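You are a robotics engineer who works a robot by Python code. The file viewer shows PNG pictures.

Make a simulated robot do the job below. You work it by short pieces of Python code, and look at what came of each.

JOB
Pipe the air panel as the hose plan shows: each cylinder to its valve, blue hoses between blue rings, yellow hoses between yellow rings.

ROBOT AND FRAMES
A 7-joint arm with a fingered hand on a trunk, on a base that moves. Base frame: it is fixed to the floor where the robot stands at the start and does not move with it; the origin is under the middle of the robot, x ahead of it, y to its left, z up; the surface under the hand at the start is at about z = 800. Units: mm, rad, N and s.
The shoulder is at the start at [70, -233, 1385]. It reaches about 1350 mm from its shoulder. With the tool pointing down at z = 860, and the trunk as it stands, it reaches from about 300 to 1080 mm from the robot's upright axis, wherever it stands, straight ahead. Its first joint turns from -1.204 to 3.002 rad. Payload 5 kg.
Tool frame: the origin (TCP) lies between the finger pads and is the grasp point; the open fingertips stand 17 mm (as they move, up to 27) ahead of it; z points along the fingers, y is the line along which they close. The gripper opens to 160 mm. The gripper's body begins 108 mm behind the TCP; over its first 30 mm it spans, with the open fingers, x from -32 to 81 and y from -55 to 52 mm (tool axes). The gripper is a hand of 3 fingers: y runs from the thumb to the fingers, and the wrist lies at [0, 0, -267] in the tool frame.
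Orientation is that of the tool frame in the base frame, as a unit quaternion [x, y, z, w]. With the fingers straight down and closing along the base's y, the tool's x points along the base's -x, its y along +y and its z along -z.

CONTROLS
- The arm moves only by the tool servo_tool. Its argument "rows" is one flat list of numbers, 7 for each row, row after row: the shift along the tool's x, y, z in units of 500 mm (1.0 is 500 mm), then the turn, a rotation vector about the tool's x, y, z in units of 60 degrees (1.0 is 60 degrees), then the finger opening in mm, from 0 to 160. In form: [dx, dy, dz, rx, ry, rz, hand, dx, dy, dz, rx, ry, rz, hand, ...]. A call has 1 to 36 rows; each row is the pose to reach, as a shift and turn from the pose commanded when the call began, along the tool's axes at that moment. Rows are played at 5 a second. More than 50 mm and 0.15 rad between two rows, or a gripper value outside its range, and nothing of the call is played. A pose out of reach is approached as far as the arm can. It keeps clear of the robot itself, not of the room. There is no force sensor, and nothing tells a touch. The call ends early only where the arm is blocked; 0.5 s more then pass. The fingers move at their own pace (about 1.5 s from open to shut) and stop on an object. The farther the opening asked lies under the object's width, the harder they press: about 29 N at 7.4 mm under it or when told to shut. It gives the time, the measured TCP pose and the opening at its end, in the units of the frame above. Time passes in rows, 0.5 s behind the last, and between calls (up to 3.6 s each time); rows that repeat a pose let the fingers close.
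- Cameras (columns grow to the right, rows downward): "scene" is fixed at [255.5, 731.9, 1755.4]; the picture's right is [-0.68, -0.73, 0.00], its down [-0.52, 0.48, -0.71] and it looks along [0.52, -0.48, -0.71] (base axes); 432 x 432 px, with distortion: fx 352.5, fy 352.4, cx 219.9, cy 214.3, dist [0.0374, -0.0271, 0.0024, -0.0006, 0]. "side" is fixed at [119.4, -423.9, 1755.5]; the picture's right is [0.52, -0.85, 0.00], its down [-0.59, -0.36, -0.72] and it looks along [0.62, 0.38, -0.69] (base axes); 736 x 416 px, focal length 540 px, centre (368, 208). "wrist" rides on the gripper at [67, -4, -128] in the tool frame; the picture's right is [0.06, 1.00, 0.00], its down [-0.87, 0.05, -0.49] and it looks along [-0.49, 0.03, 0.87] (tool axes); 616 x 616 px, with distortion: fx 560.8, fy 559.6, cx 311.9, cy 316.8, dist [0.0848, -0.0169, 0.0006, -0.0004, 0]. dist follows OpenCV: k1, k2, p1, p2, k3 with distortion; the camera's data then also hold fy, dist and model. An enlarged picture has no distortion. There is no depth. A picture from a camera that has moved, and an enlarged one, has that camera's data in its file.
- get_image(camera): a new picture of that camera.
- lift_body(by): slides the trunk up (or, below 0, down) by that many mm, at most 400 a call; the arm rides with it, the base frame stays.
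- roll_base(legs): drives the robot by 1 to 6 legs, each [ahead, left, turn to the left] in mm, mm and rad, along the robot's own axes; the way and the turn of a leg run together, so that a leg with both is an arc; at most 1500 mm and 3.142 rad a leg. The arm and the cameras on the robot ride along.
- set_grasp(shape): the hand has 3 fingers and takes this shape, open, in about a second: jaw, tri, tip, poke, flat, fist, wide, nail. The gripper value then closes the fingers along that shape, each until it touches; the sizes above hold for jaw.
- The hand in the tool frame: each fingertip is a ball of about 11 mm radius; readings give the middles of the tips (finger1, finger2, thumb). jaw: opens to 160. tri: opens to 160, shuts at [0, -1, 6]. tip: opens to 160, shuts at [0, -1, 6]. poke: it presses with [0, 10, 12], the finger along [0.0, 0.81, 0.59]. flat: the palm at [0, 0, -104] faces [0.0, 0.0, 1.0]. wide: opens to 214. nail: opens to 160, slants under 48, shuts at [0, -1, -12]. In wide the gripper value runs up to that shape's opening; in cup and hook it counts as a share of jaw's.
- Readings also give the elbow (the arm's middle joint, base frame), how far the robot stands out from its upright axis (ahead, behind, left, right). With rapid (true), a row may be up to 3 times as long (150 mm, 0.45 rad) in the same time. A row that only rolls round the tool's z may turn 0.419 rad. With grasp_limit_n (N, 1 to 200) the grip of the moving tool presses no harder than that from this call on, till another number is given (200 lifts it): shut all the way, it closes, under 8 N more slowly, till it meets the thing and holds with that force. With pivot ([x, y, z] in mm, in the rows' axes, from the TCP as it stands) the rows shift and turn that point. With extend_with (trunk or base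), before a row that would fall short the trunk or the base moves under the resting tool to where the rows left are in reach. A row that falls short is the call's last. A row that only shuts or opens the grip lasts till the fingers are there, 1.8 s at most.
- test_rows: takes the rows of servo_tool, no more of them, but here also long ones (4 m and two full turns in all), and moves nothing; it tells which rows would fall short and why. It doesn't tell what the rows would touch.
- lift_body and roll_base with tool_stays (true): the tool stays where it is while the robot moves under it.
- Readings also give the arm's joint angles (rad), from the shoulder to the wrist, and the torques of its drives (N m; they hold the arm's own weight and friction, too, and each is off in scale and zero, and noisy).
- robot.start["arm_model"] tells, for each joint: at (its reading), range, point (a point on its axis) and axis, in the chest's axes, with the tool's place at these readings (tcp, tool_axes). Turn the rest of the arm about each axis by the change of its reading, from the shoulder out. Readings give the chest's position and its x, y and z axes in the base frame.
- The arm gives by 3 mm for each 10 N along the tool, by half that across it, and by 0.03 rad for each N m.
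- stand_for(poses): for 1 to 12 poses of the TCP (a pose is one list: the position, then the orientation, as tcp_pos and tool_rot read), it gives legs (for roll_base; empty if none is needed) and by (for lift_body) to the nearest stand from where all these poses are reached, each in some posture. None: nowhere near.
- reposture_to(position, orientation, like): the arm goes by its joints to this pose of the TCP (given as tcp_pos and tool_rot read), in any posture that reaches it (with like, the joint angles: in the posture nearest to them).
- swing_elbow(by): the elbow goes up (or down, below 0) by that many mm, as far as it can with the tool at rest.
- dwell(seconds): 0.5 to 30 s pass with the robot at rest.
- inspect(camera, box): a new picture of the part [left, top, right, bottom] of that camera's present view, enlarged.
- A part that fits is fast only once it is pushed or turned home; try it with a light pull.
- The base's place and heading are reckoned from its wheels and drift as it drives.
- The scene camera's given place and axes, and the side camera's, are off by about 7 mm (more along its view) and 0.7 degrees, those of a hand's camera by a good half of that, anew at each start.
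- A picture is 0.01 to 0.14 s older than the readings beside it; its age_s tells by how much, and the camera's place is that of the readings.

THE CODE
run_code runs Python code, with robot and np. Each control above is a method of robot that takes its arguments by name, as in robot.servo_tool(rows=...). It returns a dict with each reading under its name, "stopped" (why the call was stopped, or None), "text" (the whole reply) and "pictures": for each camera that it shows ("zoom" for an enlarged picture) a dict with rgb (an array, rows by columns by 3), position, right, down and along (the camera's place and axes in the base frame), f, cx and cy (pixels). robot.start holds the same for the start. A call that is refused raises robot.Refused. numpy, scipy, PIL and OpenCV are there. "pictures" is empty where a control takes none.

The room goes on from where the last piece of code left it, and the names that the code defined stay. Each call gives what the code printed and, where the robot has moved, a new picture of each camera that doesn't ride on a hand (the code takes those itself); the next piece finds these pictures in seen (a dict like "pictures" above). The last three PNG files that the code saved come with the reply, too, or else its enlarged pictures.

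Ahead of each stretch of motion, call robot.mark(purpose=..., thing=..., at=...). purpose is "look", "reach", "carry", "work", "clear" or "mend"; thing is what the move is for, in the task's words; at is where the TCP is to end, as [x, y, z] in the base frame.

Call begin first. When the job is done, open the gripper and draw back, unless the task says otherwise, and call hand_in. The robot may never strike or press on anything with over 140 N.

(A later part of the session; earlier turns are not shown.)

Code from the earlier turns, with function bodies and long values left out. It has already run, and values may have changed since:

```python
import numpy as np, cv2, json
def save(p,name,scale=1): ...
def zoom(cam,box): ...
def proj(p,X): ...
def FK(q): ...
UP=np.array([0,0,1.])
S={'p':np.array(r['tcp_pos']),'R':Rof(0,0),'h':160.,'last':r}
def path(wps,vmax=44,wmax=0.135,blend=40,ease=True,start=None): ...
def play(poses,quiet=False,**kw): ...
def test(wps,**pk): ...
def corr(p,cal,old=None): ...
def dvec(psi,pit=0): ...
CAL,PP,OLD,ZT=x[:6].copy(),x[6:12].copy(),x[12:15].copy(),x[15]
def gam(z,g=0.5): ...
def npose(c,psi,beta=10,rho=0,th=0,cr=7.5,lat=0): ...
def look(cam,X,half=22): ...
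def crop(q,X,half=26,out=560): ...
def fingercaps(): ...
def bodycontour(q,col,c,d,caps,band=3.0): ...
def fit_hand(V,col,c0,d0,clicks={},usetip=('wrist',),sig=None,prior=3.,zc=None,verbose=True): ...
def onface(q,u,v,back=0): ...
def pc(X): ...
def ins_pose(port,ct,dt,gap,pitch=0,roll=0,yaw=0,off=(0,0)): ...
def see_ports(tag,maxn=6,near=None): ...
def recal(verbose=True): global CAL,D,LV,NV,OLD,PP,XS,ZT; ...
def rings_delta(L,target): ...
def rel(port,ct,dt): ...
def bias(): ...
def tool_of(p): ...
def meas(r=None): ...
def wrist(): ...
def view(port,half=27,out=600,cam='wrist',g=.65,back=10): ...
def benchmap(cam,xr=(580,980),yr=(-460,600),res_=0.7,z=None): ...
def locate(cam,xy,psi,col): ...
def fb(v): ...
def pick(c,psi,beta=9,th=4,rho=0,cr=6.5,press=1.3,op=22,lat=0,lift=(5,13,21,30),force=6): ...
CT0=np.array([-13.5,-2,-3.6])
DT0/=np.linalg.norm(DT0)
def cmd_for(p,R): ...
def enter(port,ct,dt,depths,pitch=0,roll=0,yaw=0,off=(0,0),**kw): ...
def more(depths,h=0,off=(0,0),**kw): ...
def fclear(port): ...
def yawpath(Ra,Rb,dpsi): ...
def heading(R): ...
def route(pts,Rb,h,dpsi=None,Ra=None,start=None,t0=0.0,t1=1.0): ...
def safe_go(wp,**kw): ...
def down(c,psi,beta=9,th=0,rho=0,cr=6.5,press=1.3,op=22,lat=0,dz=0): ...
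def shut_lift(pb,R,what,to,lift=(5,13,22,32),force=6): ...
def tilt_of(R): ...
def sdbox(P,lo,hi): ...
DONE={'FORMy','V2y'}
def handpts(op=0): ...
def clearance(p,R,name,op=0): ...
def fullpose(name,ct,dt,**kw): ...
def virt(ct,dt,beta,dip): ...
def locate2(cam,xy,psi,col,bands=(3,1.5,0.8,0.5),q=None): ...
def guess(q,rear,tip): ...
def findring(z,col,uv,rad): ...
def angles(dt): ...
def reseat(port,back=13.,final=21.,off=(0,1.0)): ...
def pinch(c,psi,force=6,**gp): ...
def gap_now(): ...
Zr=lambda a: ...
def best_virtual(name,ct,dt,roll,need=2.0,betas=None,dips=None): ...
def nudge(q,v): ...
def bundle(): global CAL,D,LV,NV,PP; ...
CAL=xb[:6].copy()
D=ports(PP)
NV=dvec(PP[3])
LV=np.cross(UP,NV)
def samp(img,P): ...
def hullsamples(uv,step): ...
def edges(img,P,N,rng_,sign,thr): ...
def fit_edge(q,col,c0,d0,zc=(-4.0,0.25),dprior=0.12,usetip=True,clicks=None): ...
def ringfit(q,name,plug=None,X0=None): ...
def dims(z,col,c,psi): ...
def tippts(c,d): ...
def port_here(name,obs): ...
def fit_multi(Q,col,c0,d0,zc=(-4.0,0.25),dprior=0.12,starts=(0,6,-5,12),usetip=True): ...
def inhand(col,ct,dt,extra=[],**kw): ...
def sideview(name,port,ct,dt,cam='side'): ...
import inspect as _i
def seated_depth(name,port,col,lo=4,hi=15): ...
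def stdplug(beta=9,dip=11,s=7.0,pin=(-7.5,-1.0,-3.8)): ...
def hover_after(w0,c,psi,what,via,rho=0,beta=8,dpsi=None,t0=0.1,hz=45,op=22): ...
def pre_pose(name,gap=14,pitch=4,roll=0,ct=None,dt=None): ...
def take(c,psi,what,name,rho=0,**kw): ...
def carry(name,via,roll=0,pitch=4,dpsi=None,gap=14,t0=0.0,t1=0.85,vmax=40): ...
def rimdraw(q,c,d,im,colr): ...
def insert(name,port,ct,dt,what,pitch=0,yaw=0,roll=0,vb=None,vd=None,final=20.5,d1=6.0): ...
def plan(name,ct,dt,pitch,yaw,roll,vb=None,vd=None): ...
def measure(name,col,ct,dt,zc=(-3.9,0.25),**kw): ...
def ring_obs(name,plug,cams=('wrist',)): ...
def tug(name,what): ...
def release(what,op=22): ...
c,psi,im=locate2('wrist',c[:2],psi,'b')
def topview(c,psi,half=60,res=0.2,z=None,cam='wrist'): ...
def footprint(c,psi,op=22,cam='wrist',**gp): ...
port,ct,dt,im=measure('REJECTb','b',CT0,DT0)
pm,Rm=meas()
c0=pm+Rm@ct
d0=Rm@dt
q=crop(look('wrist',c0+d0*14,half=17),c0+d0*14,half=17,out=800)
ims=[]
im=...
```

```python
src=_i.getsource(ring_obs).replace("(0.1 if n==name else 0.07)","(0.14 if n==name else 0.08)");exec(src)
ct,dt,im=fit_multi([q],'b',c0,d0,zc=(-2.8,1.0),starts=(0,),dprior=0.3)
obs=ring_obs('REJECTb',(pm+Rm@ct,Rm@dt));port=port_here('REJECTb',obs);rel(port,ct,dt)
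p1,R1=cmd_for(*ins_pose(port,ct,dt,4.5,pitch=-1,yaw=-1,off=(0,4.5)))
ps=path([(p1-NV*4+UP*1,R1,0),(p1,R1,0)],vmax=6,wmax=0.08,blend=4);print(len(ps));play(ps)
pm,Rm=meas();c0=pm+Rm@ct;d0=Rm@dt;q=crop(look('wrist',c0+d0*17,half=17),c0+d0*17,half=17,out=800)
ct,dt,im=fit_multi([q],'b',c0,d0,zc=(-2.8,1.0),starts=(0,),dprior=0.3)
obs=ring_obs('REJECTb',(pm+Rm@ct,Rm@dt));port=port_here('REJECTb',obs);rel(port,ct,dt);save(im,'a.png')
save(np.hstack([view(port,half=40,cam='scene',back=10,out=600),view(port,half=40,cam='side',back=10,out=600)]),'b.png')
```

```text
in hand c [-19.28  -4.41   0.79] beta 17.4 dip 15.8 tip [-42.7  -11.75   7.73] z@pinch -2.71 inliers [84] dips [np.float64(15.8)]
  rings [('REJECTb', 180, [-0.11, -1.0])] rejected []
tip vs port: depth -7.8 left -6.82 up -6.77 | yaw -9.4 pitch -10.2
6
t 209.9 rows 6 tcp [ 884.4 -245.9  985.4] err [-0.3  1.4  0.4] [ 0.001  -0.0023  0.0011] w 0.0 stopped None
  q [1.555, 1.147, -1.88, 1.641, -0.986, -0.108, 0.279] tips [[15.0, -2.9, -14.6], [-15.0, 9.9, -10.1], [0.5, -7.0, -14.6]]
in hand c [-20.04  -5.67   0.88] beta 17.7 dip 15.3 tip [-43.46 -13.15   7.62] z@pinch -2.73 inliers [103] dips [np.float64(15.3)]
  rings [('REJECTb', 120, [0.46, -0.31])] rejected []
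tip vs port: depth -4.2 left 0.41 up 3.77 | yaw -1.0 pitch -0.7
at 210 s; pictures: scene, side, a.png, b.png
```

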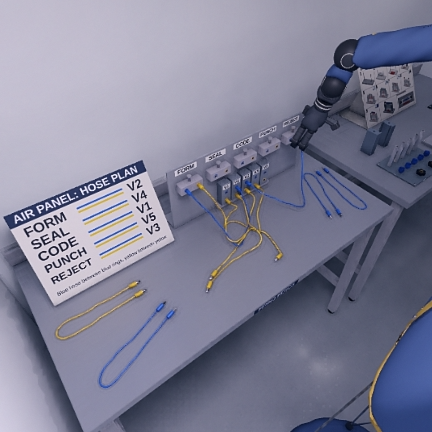

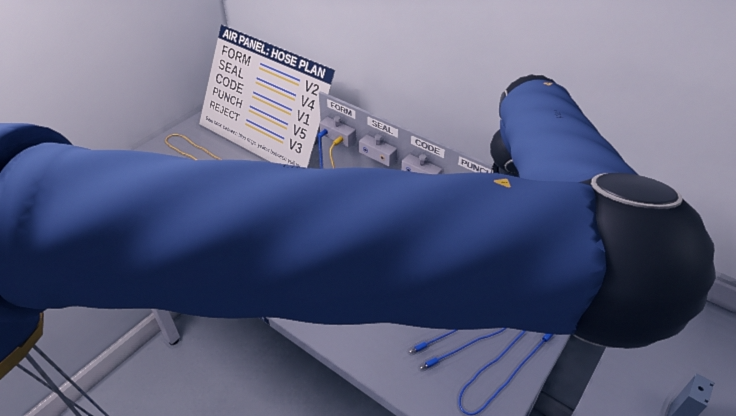

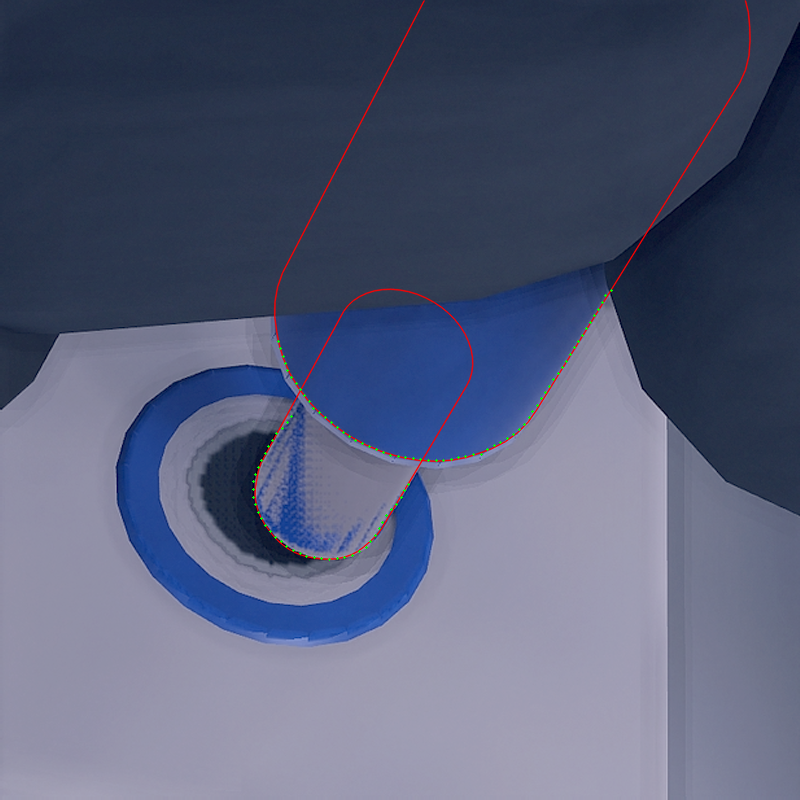

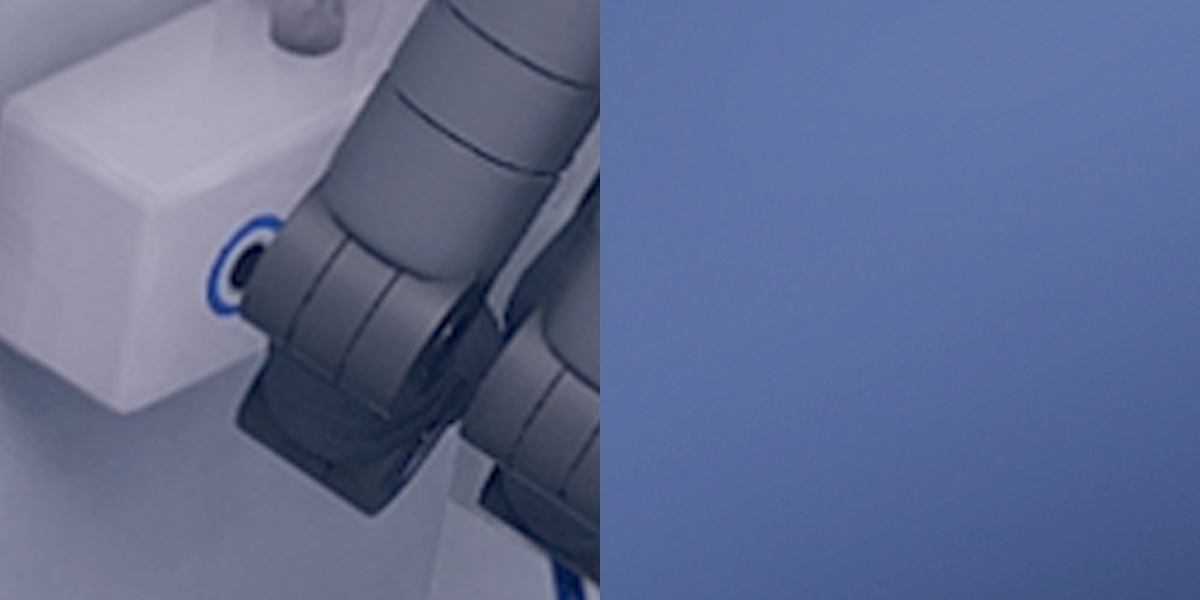

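```python
p0,R0=cmd_for(*ins_pose(port,ct,dt,0,pitch=-1,yaw=-1));S['ins']=(p0,R0);S['tq0']=np.array(S['last']['joint torques'])
robot.mark(purpose='work',thing='blue hose plug into REJECT blue port',at=(p0+NV*14).round().tolist())
r=play([(p0+NV*k+LV*l+UP*u,R0,0) for k,l,u in ((-1.5,-0.1,1.8),(1,0.3,0),(3.5,0.4,-0.4),(7,0.3,0))])
print('  dtorque',(np.array(r['joint torques'])-S['tq0']).round(1));rel(port,ct,dt)
pm,Rm=meas();c0=pm+Rm@ct;d0=Rm@dt;q=crop(look('wrist',port-NV*5,half=19),port-NV*5,half=19,out=800)
a_,b_,im=fit_multi([q],'b',c0,d0,zc=(-2.8,1.0),starts=(0,),dprior=0.1,usetip=False);rel(port,a_,b_)
save(np.hstack([gam(q,.65),im]),'a.png')
```

```text
t 211.2 rows 4 tcp [ 896.2 -248.8  983.2] err [ 0.3 -0.5  1.7] [-0.003  -0.0006  0.0032] w 0.0 stopped None
  q [1.548, 1.124, -1.878, 1.604, -0.99, -0.099, 0.269] tips [[15.0, -2.9, -14.6], [-15.0, 9.9, -10.1], [0.5, -7.0, -14.6]]
  dtorque [ 2.1 -1.2  2.1 -1.3  0.7 -0.5 -0. ]
tip vs port: depth 7.6 left -1.48 up -0.61 | yaw -0.9 pitch -1.0
in hand c [-20.4   -5.58   1.28] beta 16.3 dip 16.3 tip [-43.89 -12.46   8.42] z@pinch -2.64 inliers [62] dips [np.float64(16.3)]
tip vs port: depth 8.0 left -0.64 up -1.27 | yaw 0.5 pitch -1.9
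at 211 s; pictures: scene, side, a.png
```

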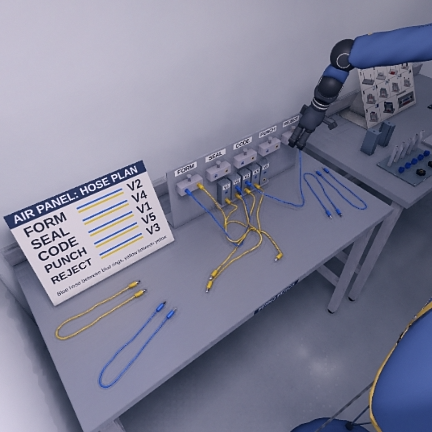

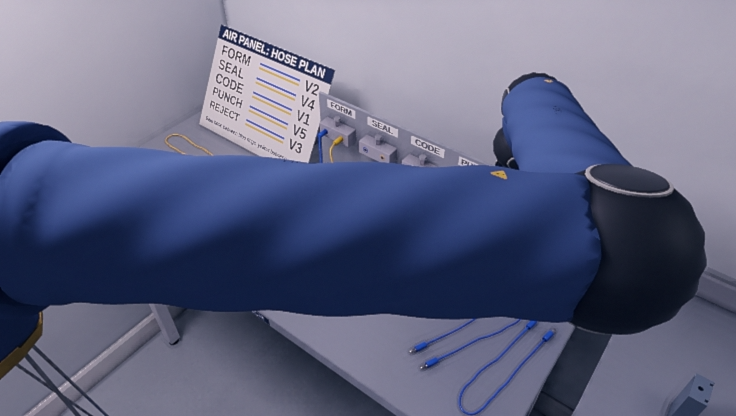

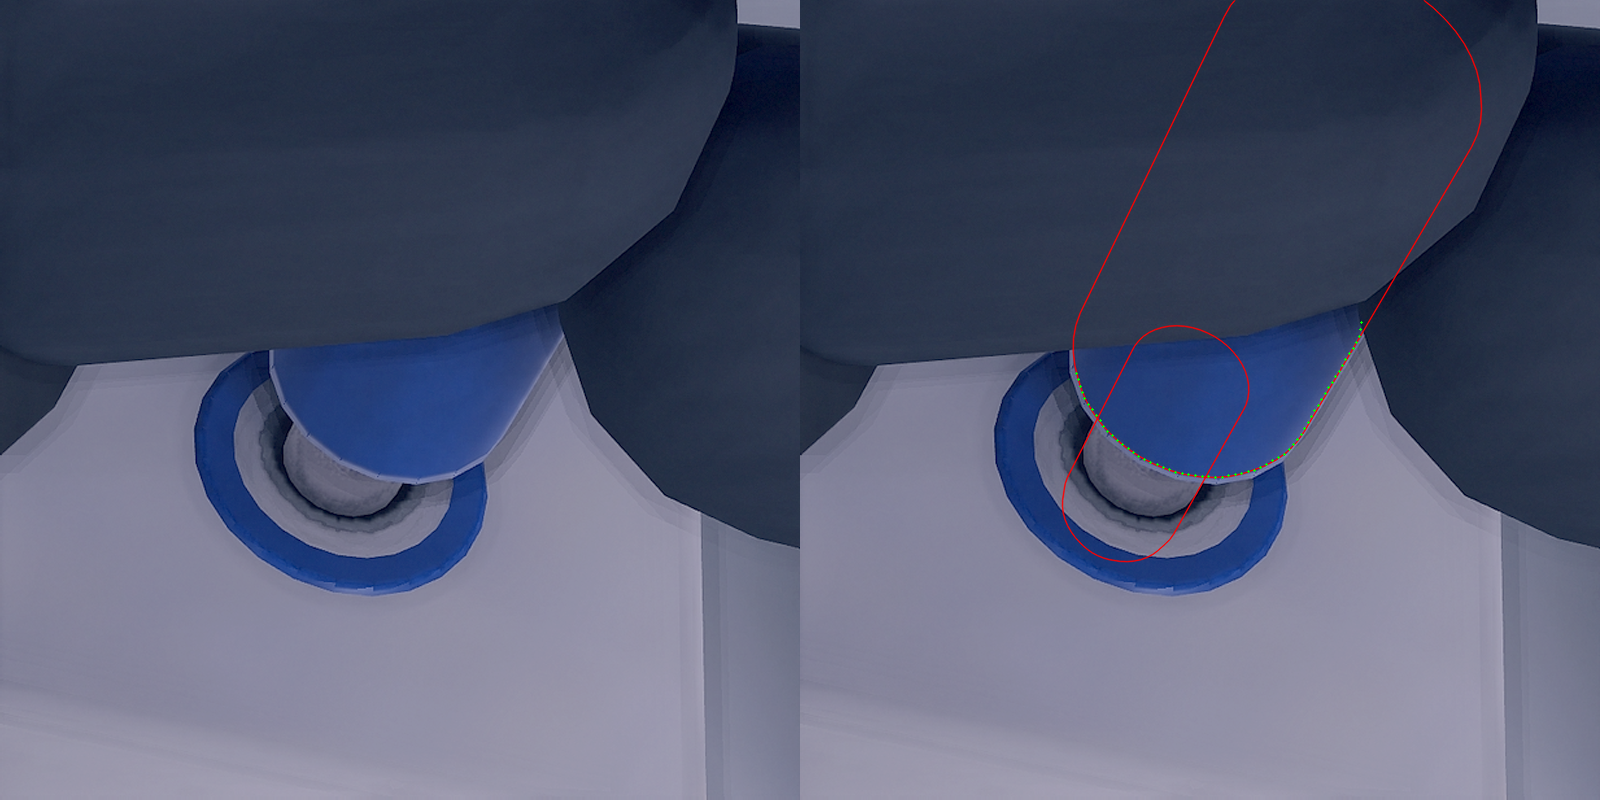

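```python
S['ins']=(p0+LV*0.6+UP*0.3,R0)
more((11,15,18.5,21));rel(port,ct,dt);fclear(port)
save(np.hstack([view(port,half=22),view(port,half=13,back=3)]),'a.png')
```

```text
t 212.2 rows 4 tcp [ 904.4 -250.4  980.6] err [-5.4 -1.2 -1.2] [-0.0034  0.0033  0.0033] w 0.0 stopped None
  q [1.545, 1.107, -1.874, 1.574, -0.993, -0.089, 0.262] tips [[15.0, -2.9, -14.6], [-15.0, 9.9, -10.1], [0.5, -7.0, -14.6]]
  dtorque [ 9.1 -5.  13.3 -5.4  4.7 -2.7  0.1]
tip vs port: depth 16.0 left -0.83 up -2.12 | yaw -0.9 pitch -1.2
front finger to face 10.2
at 212 s; pictures: scene, side, a.png
```

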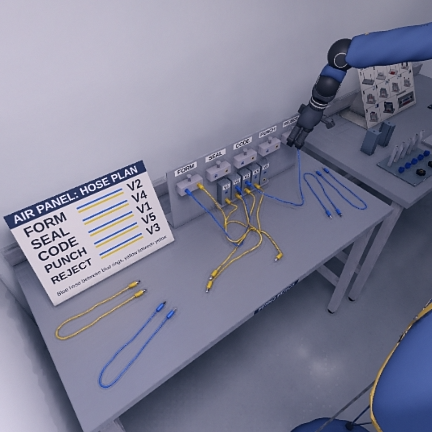

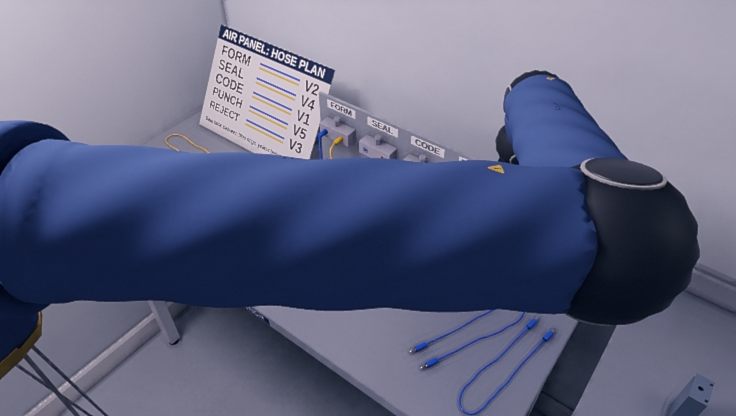

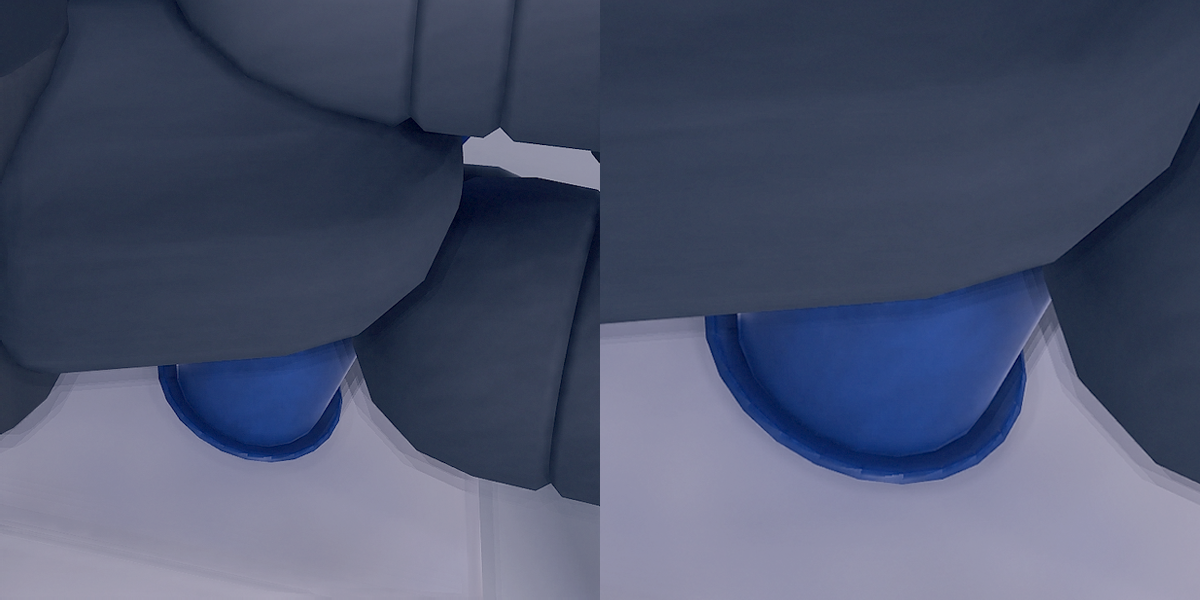

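```python
i0=tug('REJECTb','the blue plug in REJECT');save(i0,'a.png')
save(benchmap('scene',xr=(580,980),yr=(-460,420),res_=0.6),'b.png')
save(benchmap('scene',xr=(660,900),yr=(-20,360),res_=0.3),'c.png')
```

```text
dtorque [ 3.3 -1.3  2.1  1.1  0.2  0.6  0. ]
at 213 s; pictures: scene, side, a.png, b.png, c.png
```

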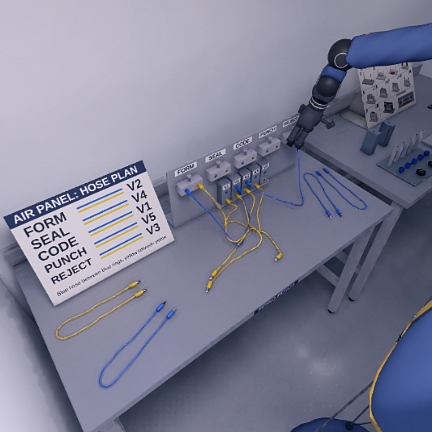

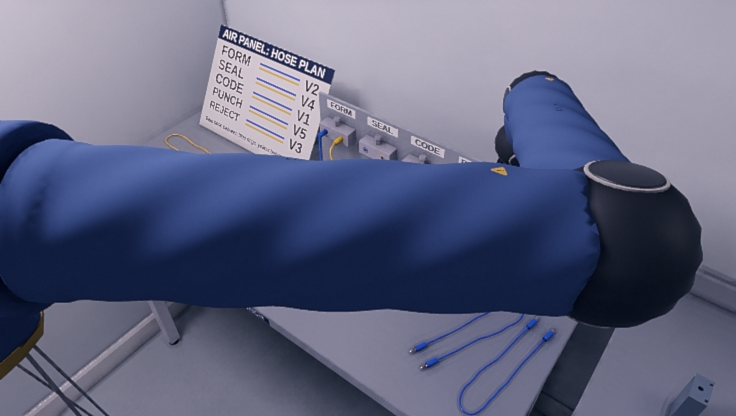

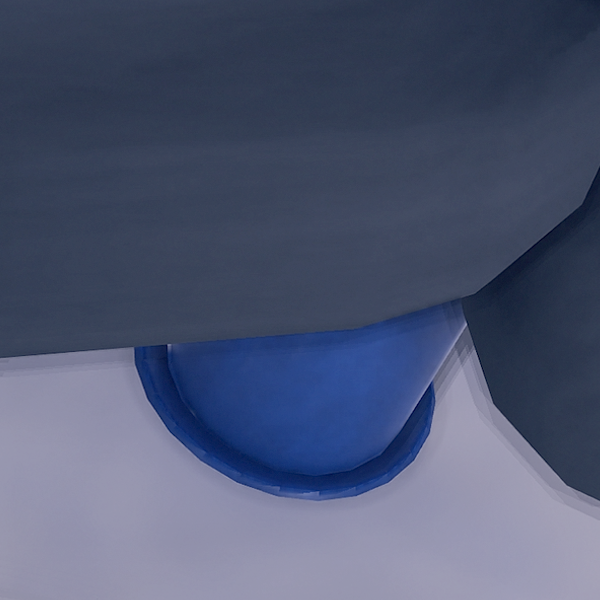

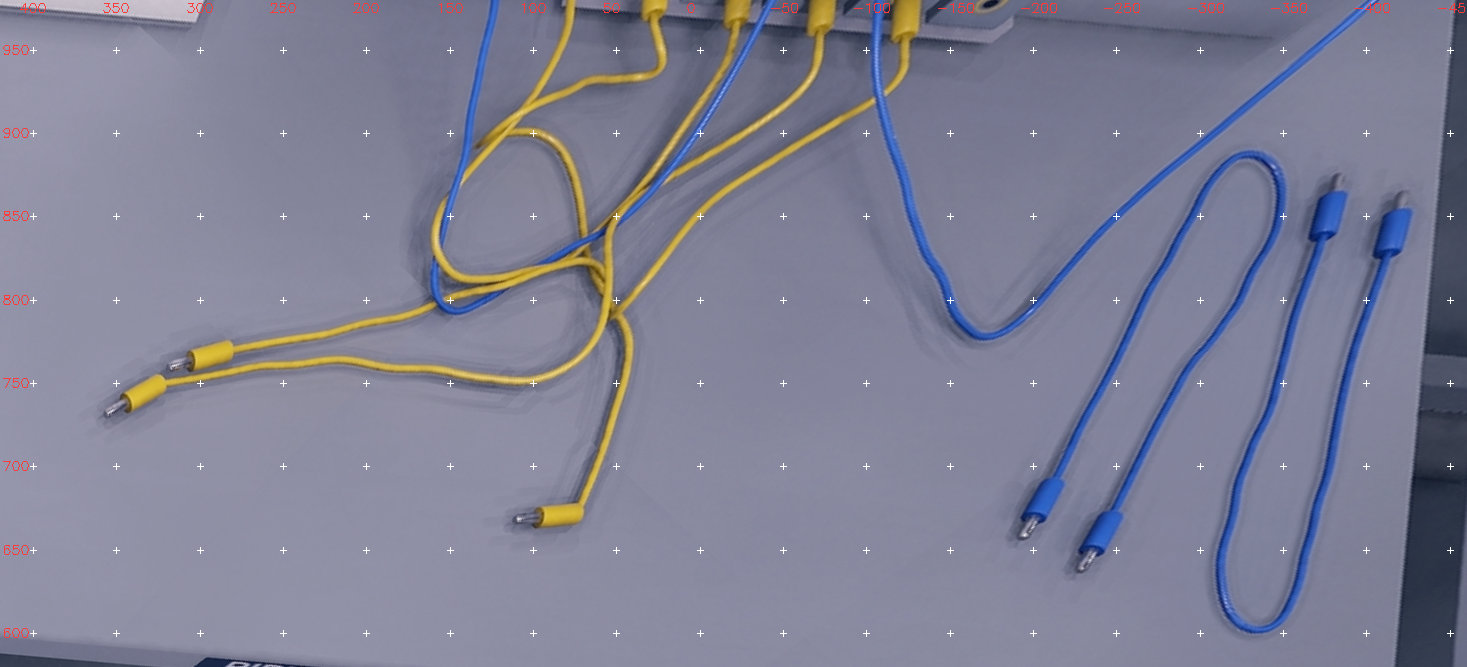

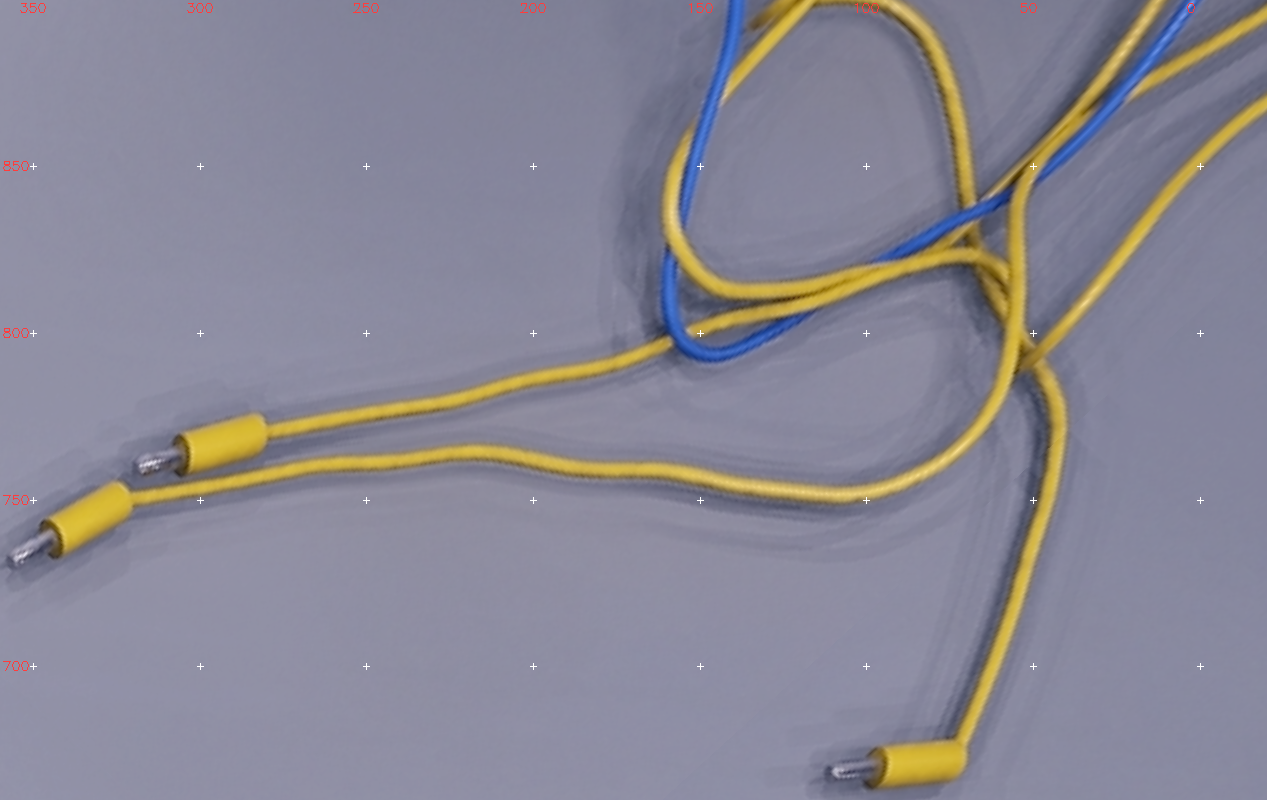

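```python
def whatif(name,extra,rolls=(-8,0,8),poses=((10,10),(14,12),(14,16),(10,16))):
    global DONE
    keep=set(DONE);DONE|=set(extra)
    for rl in rolls:
        for vb,vd in poses:
            cv,dv=stdplug(vb,vd,s=5.0);cl=clearance(*ins_pose(D[name],cv,dv,-14.5,roll=rl),name);co=clearance(*ins_pose(D[name],cv,dv,-13,roll=rl),name,op=22)
            print(name,extra,'roll',rl,(vb,vd),'box',{k:v[0] for k,v in cl.items() if k in('thumb','palm','box')},'plugs',{k:min(v[1],co[k][1]) for k,v in cl.items() if k!='wrist'})
    DONE.clear();DONE|=keep
whatif('V1b',['CODEb'],rolls=(-8,))
whatif('V5y',['PUNCHy'],rolls=(7,))
whatif('V5b',['PUNCHy','V5y','V4b'],rolls=(4,8))
whatif('V4b',['PUNCHy','V5y'],rolls=(8,))
```

```text
V1b ['CODEb'] roll -8 (10, 10) box {'thumb': 7.5, 'palm': 5.1, 'box': 3.1} plugs {'thumb': 2.4, 'front': 29.8, 'rear': 26.9, 'palm': 31.9, 'box': 80.9}
V1b ['CODEb'] roll -8 (14, 12) box {'thumb': 5.6, 'palm': 6.8, 'box': 6.3} plugs {'thumb': 2.0, 'front': 30.1, 'rear': 26.3, 'palm': 30.1, 'box': 81.0}
V1b ['CODEb'] roll -8 (14, 16) box {'thumb': 6.7, 'palm': 15.1, 'box': 13.7} plugs {'thumb': 1.2, 'front': 30.4, 'rear': 24.8, 'palm': 28.7, 'box': 79.2}
V1b ['CODEb'] roll -8 (10, 16) box {'thumb': 9.1, 'palm': 17.2, 'box': 13.6} plugs {'thumb': 1.3, 'front': 30.4, 'rear': 24.6, 'palm': 29.5, 'box': 79.2}
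V5y ['PUNCHy'] roll 7 (10, 10) box {'thumb': 9.5, 'palm': 5.0, 'box': -2.0} plugs {'thumb': 29.0, 'front': 5.0, 'rear': 13.7, 'palm': -15.4, 'box': 17.1}
V5y ['PUNCHy'] roll 7 (14, 12) box {'thumb': 8.5, 'palm': 6.7, 'box': 2.5} plugs {'thumb': 30.7, 'front': 5.3, 'rear': 16.2, 'palm': -13.9, 'box': 16.6}
V5y ['PUNCHy'] roll 7 (14, 16) box {'thumb': 9.3, 'palm': 15.4, 'box': 11.6} plugs {'thumb': 35.0, 'front': 5.6, 'rear': 15.8, 'palm': -5.5, 'box': 14.3}
V5y ['PUNCHy'] roll 7 (10, 16) box {'thumb': 10.7, 'palm': 17.7, 'box': 11.5} plugs {'thumb': 35.2, 'front': 5.5, 'rear': 13.0, 'palm': -4.5, 'box': 14.5}
V5b ['PUNCHy', 'V5y', 'V4b'] roll 4 (10, 10) box {'thumb': 9.5, 'palm': 3.6, 'box': 4.1} plugs {'thumb': -7.7, 'front': 2.7, 'rear': 12.6, 'palm': -6.2, 'box': 35.5}
V5b ['PUNCHy', 'V5y', 'V4b'] roll 4 (14, 12) box {'thumb': 8.4, 'palm': 5.0, 'box': 6.3} plugs {'thumb': -6.0, 'front': 3.0, 'rear': 15.3, 'palm': -6.4, 'box': 35.6}
V5b ['PUNCHy', 'V5y', 'V4b'] roll 4 (14, 16) box {'thumb': 9.2, 'palm': 13.1, 'box': 13.5} plugs {'thumb': 1.2, 'front': 3.3, 'rear': 15.0, 'palm': -6.8, 'box': 34.1}
V5b ['PUNCHy', 'V5y', 'V4b'] roll 4 (10, 16) box {'thumb': 10.6, 'palm': 15.7, 'box': 13.4} plugs {'thumb': 3.0, 'front': 3.2, 'rear': 12.1, 'palm': -6.7, 'box': 34.1}
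V5b ['PUNCHy', 'V5y', 'V4b'] roll 8 (10, 10) box {'thumb': 9.6, 'palm': 3.6, 'box': 2.9} plugs {'thumb': -2.5, 'front': 5.7, 'rear': 14.0, 'palm': -8.8, 'box': 28.1}
V5b ['PUNCHy', 'V5y', 'V4b'] roll 8 (14, 12) box {'thumb': 8.5, 'palm': 5.0, 'box': 5.3} plugs {'thumb': -0.3, 'front': 6.0, 'rear': 16.5, 'palm': -9.3, 'box': 28.3}
V5b ['PUNCHy', 'V5y', 'V4b'] roll 8 (14, 16) box {'thumb': 9.3, 'palm': 13.1, 'box': 12.8} plugs {'thumb': 5.9, 'front': 6.3, 'rear': 16.1, 'palm': -9.8, 'box': 26.8}
V5b ['PUNCHy', 'V5y', 'V4b'] roll 8 (10, 16) box {'thumb': 10.7, 'palm': 15.7, 'box': 12.8} plugs {'thumb': 6.8, 'front': 6.2, 'rear': 13.3, 'palm': -9.1, 'box': 26.8}
V4b ['PUNCHy', 'V5y'] roll 8 (10, 10) box {'thumb': 7.5, 'palm': 3.6, 'box': 5.9} plugs {'thumb': 21.6, 'front': 5.7, 'rear': 14.0, 'palm': 20.7, 'box': 69.4}
V4b ['PUNCHy', 'V5y'] roll 8 (14, 12) box {'thumb': 5.6, 'palm': 5.0, 'box': 7.5} plugs {'thumb': 20.3, 'front': 6.0, 'rear': 16.5, 'palm': 19.7, 'box': 69.3}
V4b ['PUNCHy', 'V5y'] roll 8 (14, 16) box {'thumb': 6.7, 'palm': 13.1, 'box': 13.4} plugs {'thumb': 22.2, 'front': 6.3, 'rear': 16.1, 'palm': 17.8, 'box': 67.2}
V4b ['PUNCHy', 'V5y'] roll 8 (10, 16) box {'thumb': 9.1, 'palm': 15.7, 'box': 13.3} plugs {'thumb': 24.8, 'front': 6.2, 'rear': 13.3, 'palm': 18.7, 'box': 67.2}
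at 213 s; pictures: none, as the robot has not moved
```

```python
whatif('V5y',['V4b','V5b'],rolls=(0,7,14,22),poses=((10,10),(16,14),(22,18)))
whatif('V5y',['V4b'],rolls=(0,7,22,35),poses=((10,10),(16,14)))
whatif('V4b',['V5y','V5b'],rolls=(0,2,4),poses=((10,10),(14,13)))
whatif('V1b',['CODEb'],rolls=(-10,-12),poses=((10,10),(14,13)))
```

```text
V5y ['V4b', 'V5b'] roll 0 (10, 10) box {'thumb': 9.4, 'palm': 3.9, 'box': -2.0} plugs {'thumb': 14.4, 'front': -14.8, 'rear': 11.1, 'palm': 58.8, 'box': 81.8}
V5y ['V4b', 'V5b'] roll 0 (16, 14) box {'thumb': 8.0, 'palm': 8.2, 'box': 7.1} plugs {'thumb': 15.3, 'front': -10.7, 'rear': 15.6, 'palm': 55.5, 'box': 82.4}
V5y ['V4b', 'V5b'] roll 0 (22, 18) box {'thumb': 6.7, 'palm': 13.1, 'box': 16.7} plugs {'thumb': 16.4, 'front': -3.9, 'rear': 19.9, 'palm': 50.9, 'box': 82.3}
V5y ['V4b', 'V5b'] roll 7 (10, 10) box {'thumb': 9.5, 'palm': 5.0, 'box': -2.0} plugs {'thumb': 16.2, 'front': -15.1, 'rear': 12.4, 'palm': 40.6, 'box': 82.0}
V5y ['V4b', 'V5b'] roll 7 (16, 14) box {'thumb': 8.2, 'palm': 9.8, 'box': 7.1} plugs {'thumb': 17.2, 'front': -9.7, 'rear': 17.4, 'palm': 37.3, 'box': 82.7}
V5y ['V4b', 'V5b'] roll 7 (22, 18) box {'thumb': 6.8, 'palm': 15.3, 'box': 16.7} plugs {'thumb': 18.3, 'front': -3.3, 'rear': 21.1, 'palm': 33.1, 'box': 81.5}
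V5y ['V4b', 'V5b'] roll 14 (10, 10) box {'thumb': 9.7, 'palm': 7.3, 'box': -2.0} plugs {'thumb': 18.0, 'front': -12.4, 'rear': 12.2, 'palm': 23.1, 'box': 69.4}
V5y ['V4b', 'V5b'] roll 14 (16, 14) box {'thumb': 8.3, 'palm': 13.2, 'box': 7.1} plugs {'thumb': 19.1, 'front': -8.8, 'rear': 18.9, 'palm': 20.4, 'box': 67.3}
V5y ['V4b', 'V5b'] roll 14 (22, 18) box {'thumb': 7.0, 'palm': 19.7, 'box': 16.7} plugs {'thumb': 20.2, 'front': -2.7, 'rear': 21.4, 'palm': 18.0, 'box': 62.9}
V5y ['V4b', 'V5b'] roll 22 (10, 10) box {'thumb': 9.8, 'palm': 9.8, 'box': -2.0} plugs {'thumb': 20.1, 'front': -5.7, 'rear': 13.2, 'palm': 8.9, 'box': 48.7}
V5y ['V4b', 'V5b'] roll 22 (16, 14) box {'thumb': 8.4, 'palm': 15.5, 'box': 7.1} plugs {'thumb': 21.2, 'front': -4.1, 'rear': 16.4, 'palm': 8.6, 'box': 46.7}
V5y ['V4b', 'V5b'] roll 22 (22, 18) box {'thumb': 7.0, 'palm': 22.3, 'box': 16.8} plugs {'thumb': 22.2, 'front': 0.1, 'rear': 19.4, 'palm': 10.8, 'box': 42.8}
V5y ['V4b'] roll 0 (10, 10) box {'thumb': 9.4, 'palm': 3.9, 'box': -2.0} plugs {'thumb': 42.9, 'front': -14.8, 'rear': 11.1, 'palm': 58.8, 'box': 88.8}
V5y ['V4b'] roll 0 (16, 14) box {'thumb': 8.0, 'palm': 8.2, 'box': 7.1} plugs {'thumb': 43.5, 'front': -10.7, 'rear': 15.6, 'palm': 55.5, 'box': 90.1}
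V5y ['V4b'] roll 7 (10, 10) box {'thumb': 9.5, 'palm': 5.0, 'box': -2.0} plugs {'thumb': 43.5, 'front': -15.1, 'rear': 12.4, 'palm': 40.6, 'box': 88.1}
V5y ['V4b'] roll 7 (16, 14) box {'thumb': 8.2, 'palm': 9.8, 'box': 7.1} plugs {'thumb': 44.1, 'front': -9.7, 'rear': 17.4, 'palm': 37.3, 'box': 86.0}
V5y ['V4b'] roll 22 (10, 10) box {'thumb': 9.8, 'palm': 9.8, 'box': -2.0} plugs {'thumb': 44.4, 'front': -5.7, 'rear': 13.2, 'palm': 8.9, 'box': 48.7}
V5y ['V4b'] roll 22 (16, 14) box {'thumb': 8.4, 'palm': 15.5, 'box': 7.1} plugs {'thumb': 44.8, 'front': -4.1, 'rear': 19.8, 'palm': 8.6, 'box': 46.7}
V5y ['V4b'] roll 35 (10, 10) box {'thumb': 9.7, 'palm': 14.6, 'box': 4.2} plugs {'thumb': 44.5, 'front': 3.5, 'rear': 16.2, 'palm': 12.9, 'box': 22.8}
V5y ['V4b'] roll 35 (16, 14) box {'thumb': 8.2, 'palm': 23.6, 'box': 12.8} plugs {'thumb': 44.7, 'front': 4.4, 'rear': 21.5, 'palm': 16.4, 'box': 21.7}
V4b ['V5y', 'V5b'] roll 0 (10, 10) box {'thumb': 7.5, 'palm': 3.6, 'box': 5.2} plugs {'thumb': -3.7, 'front': -0.3, 'rear': 11.1, 'palm': 93.9, 'box': 99.0}
V4b ['V5y', 'V5b'] roll 0 (14, 13) box {'thumb': 5.9, 'palm': 7.0, 'box': 10.0} plugs {'thumb': -4.4, 'front': 0.1, 'rear': 14.1, 'palm': 92.0, 'box': 99.0}
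V4b ['V5y', 'V5b'] roll 2 (10, 10) box {'thumb': 7.5, 'palm': 3.6, 'box': 5.8} plugs {'thumb': -5.4, 'front': 1.2, 'rear': 11.8, 'palm': 92.3, 'box': 99.0}
V4b ['V5y', 'V5b'] roll 2 (14, 13) box {'thumb': 5.9, 'palm': 7.0, 'box': 11.4} plugs {'thumb': -6.0, 'front': 1.6, 'rear': 14.7, 'palm': 90.4, 'box': 99.0}
V4b ['V5y', 'V5b'] roll 4 (10, 10) box {'thumb': 7.5, 'palm': 3.6, 'box': 6.4} plugs {'thumb': -7.1, 'front': 2.7, 'rear': 12.6, 'palm': 90.7, 'box': 99.0}
V4b ['V5y', 'V5b'] roll 4 (14, 13) box {'thumb': 5.9, 'palm': 7.0, 'box': 11.9} plugs {'thumb': -7.7, 'front': 3.1, 'rear': 15.2, 'palm': 88.8, 'box': 99.0}
V1b ['CODEb'] roll -10 (10, 10) box {'thumb': 7.5, 'palm': 3.8, 'box': 2.3} plugs {'thumb': 3.9, 'front': 29.4, 'rear': 26.9, 'palm': 36.0, 'box': 81.0}
V1b ['CODEb'] roll -10 (14, 13) box {'thumb': 5.9, 'palm': 7.5, 'box': 7.6} plugs {'thumb': 3.3, 'front': 29.8, 'rear': 26.0, 'palm': 33.8, 'box': 82.0}
V1b ['CODEb'] roll -12 (10, 10) box {'thumb': 7.5, 'palm': 3.6, 'box': 1.5} plugs {'thumb': 5.4, 'front': 29.0, 'rear': 26.9, 'palm': 39.5, 'box': 76.5}
V1b ['CODEb'] roll -12 (14, 13) box {'thumb': 5.9, 'palm': 7.0, 'box': 7.2} plugs {'thumb': 4.8, 'front': 29.4, 'rear': 26.0, 'palm': 37.0, 'box': 77.5}
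at 213 s; pictures: none, as the robot has not moved
```

```python
c,psi,im=locate2('scene',(787,498),-78,'b')
cy,psy,_=locate2('scene',(868,521),-97,'y');cy2,psy2,_=locate2('scene',(910,518),-97,'y')
p0,R0=S['ins'];p1=p0+NV*13;w0=[(p1-R0[:,2]*26-NV*6,R0,22)]
for cc,ps_,rho in ((c,psi,8),(cy,psy,-8),(cy2,psy2,8)):
    pg,RG=npose(cc,ps_,beta=8,th=3,rho=rho,cr=6.5)
    wp=route([(800,-130,1030),(760,330,940),pg+UP*45,pg],RG,22,start=w0[-1][0],Ra=R0,t0=0.1,t1=0.93);test(w0+wp)
save(gam(zoom('scene',[30,150,230,400]),.8),'a.png')
```

```text
scene plug [784.2 495.1 806.2] psi -77.3 med res mm 0.15 130
scene plug [866.8 515.4 806.2] psi -95.8 med res mm 0.04 143
scene plug [906.6 511.4 806.2] psi -95.7 med res mm 0.10 140
every row is in reach
fingertips at the last pose, as now bent (base frame): [[775.0, 522.0, 814.0], [796.0, 498.0, 808.0], [777.0, 507.0, 816.0]]
every row is in reach
fingertips at the last pose, as now bent (base frame): [[864.0, 544.0, 814.0], [878.0, 514.0, 811.0], [861.0, 529.0, 814.0]]
every row is in reach
fingertips at the last pose, as now bent (base frame): [[907.0, 540.0, 814.0], [919.0, 510.0, 808.0], [903.0, 525.0, 816.0]]
at 213 s; pictures: scene, side, a.png
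```

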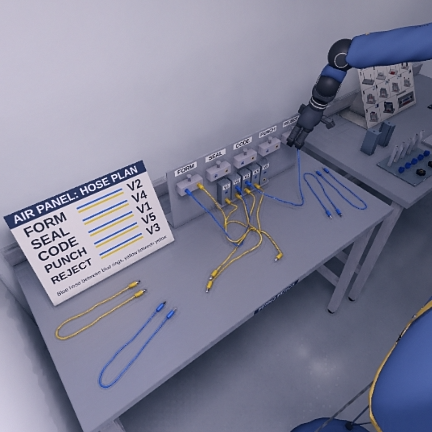

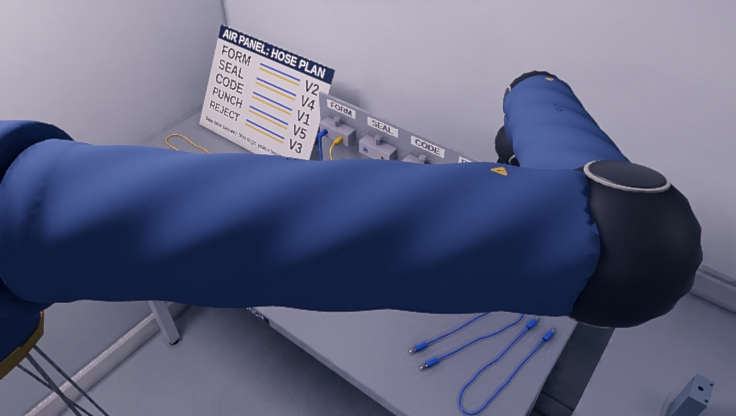

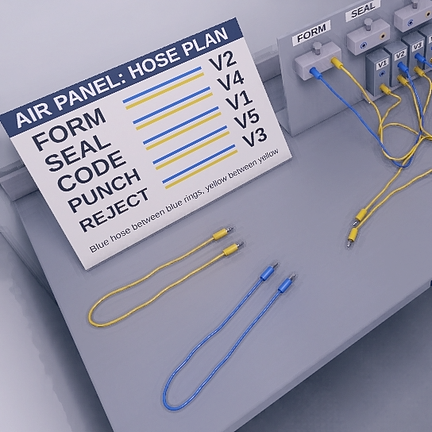

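```python
w0=release('blue hose plug in REJECT')
hover_after(w0,c+np.array([2,2.5,0]),psi,'blue hose for CODE-V1, first plug',[(815,-150,1025),(770,340,925)],rho=8)
c,psi,im=locate2('wrist',c[:2]+[2,2.5],psi,'b');save(np.hstack([cv2.resize(im,(600,600)),footprint(c,psi,rho=8)]),'a.png')
```

```text
every row is in reach
fingertips at the last pose, as now bent (base frame): [[800.0, 533.0, 852.0], [810.0, 505.0, 853.0], [764.0, 503.0, 861.0]]
t 219.4 rows 21 tcp [783.8 510.2 844.6] err [0.8 0.1 0.2] [ 0.0024 -0.0002  0.001 ] w 21.1 stopped None
  q [1.4, -0.138, -2.0, 1.178, -1.253, 0.084, 2.562] tips [[15.1, 22.4, -11.0], [-15.2, 21.9, -10.4], [-0.2, -22.1, -12.8]]
wrist plug [782.8 496.6 806.2] psi -78.2 med res mm 0.14 150
at 219 s; pictures: scene, side, a.png
```

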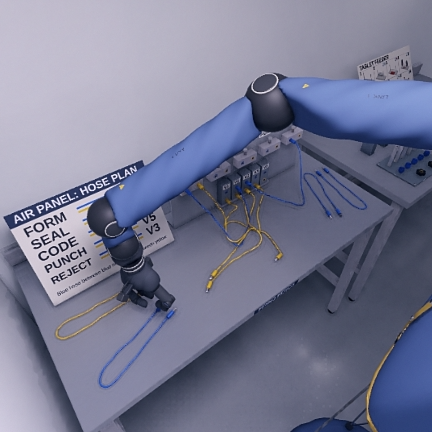

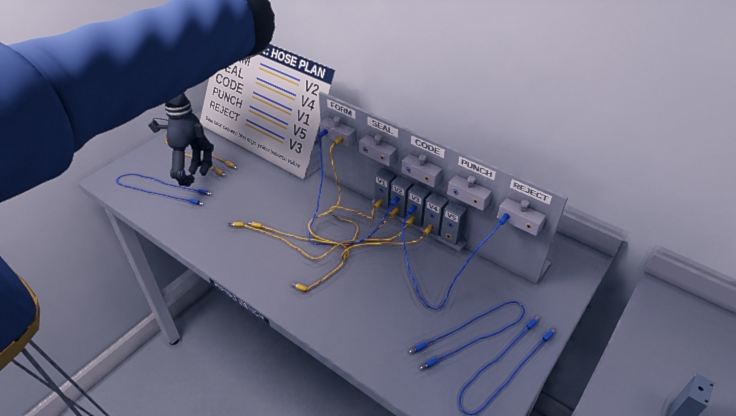

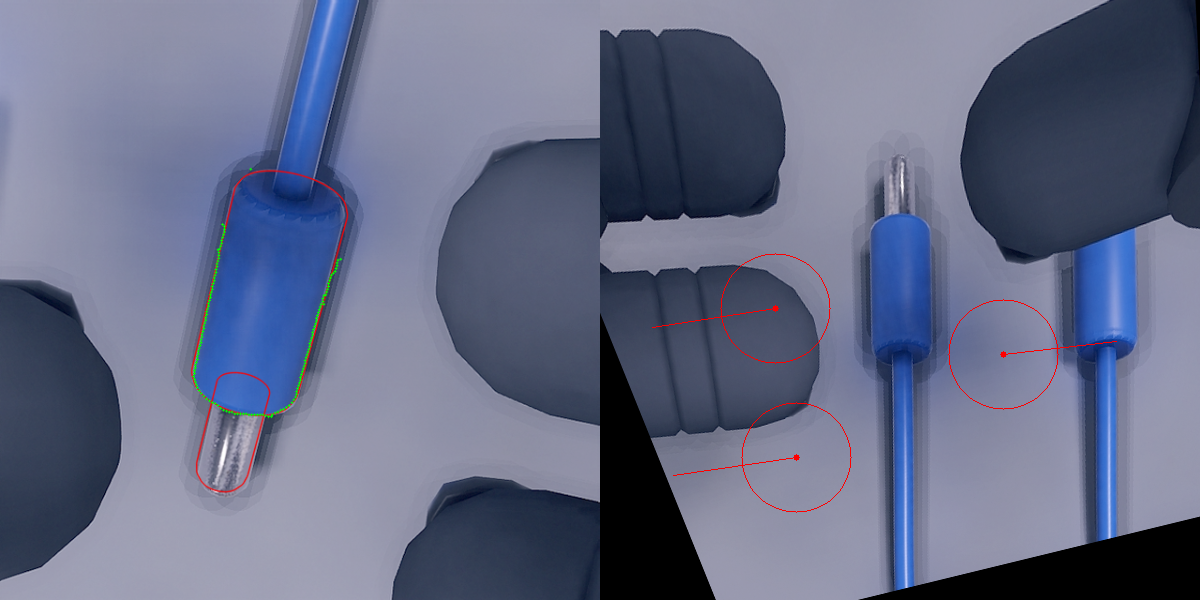

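```python
take(c,psi,'blue hose plug to CODE blue port','CODEb',rho=8,cr=6.8)
carry('CODEb',[(790,370,950),(815,110,1015)],roll=0,pitch=0)
port,ct,dt,im=measure('CODEb','b',CT0,DT0);save(im,'a.png');save(gam(wrist(),.7),'b.png')
```

```text
t 222.1 rows 7 tcp [779.9 507.  801.2] err [-0.1 -0.8  1.2] [0.0033 0.0051 0.0014] w 1.6 stopped None
  q [1.34, -0.147, -2.019, 1.119, -1.223, 0.059, 2.539] tips [[15.0, 5.4, -12.0], [-14.9, 12.5, -10.9], [0.0, -15.6, -12.5]]
pinch gap 28.1
gap after lift 25.8
every row is in reach
fingertips at the last pose, as now bent (base frame): [[887.0, -5.0, 992.0], [916.0, 4.0, 994.0], [902.0, -23.0, 994.0]]
t 227.4 rows 17 tcp [903.4 -10.5 981.1] err [ 0.8 -2.   0. ] [-0.0003 -0.0015 -0.0065] w 0.1 stopped None
  q [1.705, 0.724, -2.121, 1.662, -1.042, -0.026, 0.881] tips [[15.0, 2.9, -13.1], [-15.4, 11.6, -10.6], [0.0, -12.6, -11.9]]
gap 24.2
in hand c [-12.17  -1.19  -3.62] beta 8.4 dip 2.5 tip [-37.38  -4.89  -2.52] z@pinch -3.83 inliers [94, 90, 97, 51] dips [np.float64(2.7), np.float64(6.6), np.float64(2.5), np.float64(9.7)]
in hand c [-12.14  -1.16  -3.65] beta 8.4 dip 2.4 tip [-37.34  -4.89  -2.56] z@pinch -3.85 inliers [94] dips [np.float64(2.4)]
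in hand c [-12.13  -1.15  -3.67] beta 8.5 dip 2.4 tip [-37.33  -4.9   -2.61] z@pinch -3.86 inliers [96] dips [np.float64(2.4)]
in hand c [-12.53  -1.21  -3.43] beta 8.1 dip 5.0 tip [-37.68  -4.77  -1.23] z@pinch -3.87 inliers [93] dips [np.float64(5.0)]
  rings [('CODEb', 180, [-0.17, -1.03]), ('CODEy', 111, [-0.61, -1.08])] rejected [('V4b', 180, np.float64(0.107))]
port shift [-1.04 -0.34 -0.12] ct [-12.14  -1.16  -3.65] angles [8.4 2.4]
tip vs port: depth -14.8 left -0.89 up 0.89 | yaw -0.8 pitch 3.2
at 228 s; pictures: scene, side, a.png, b.png
```

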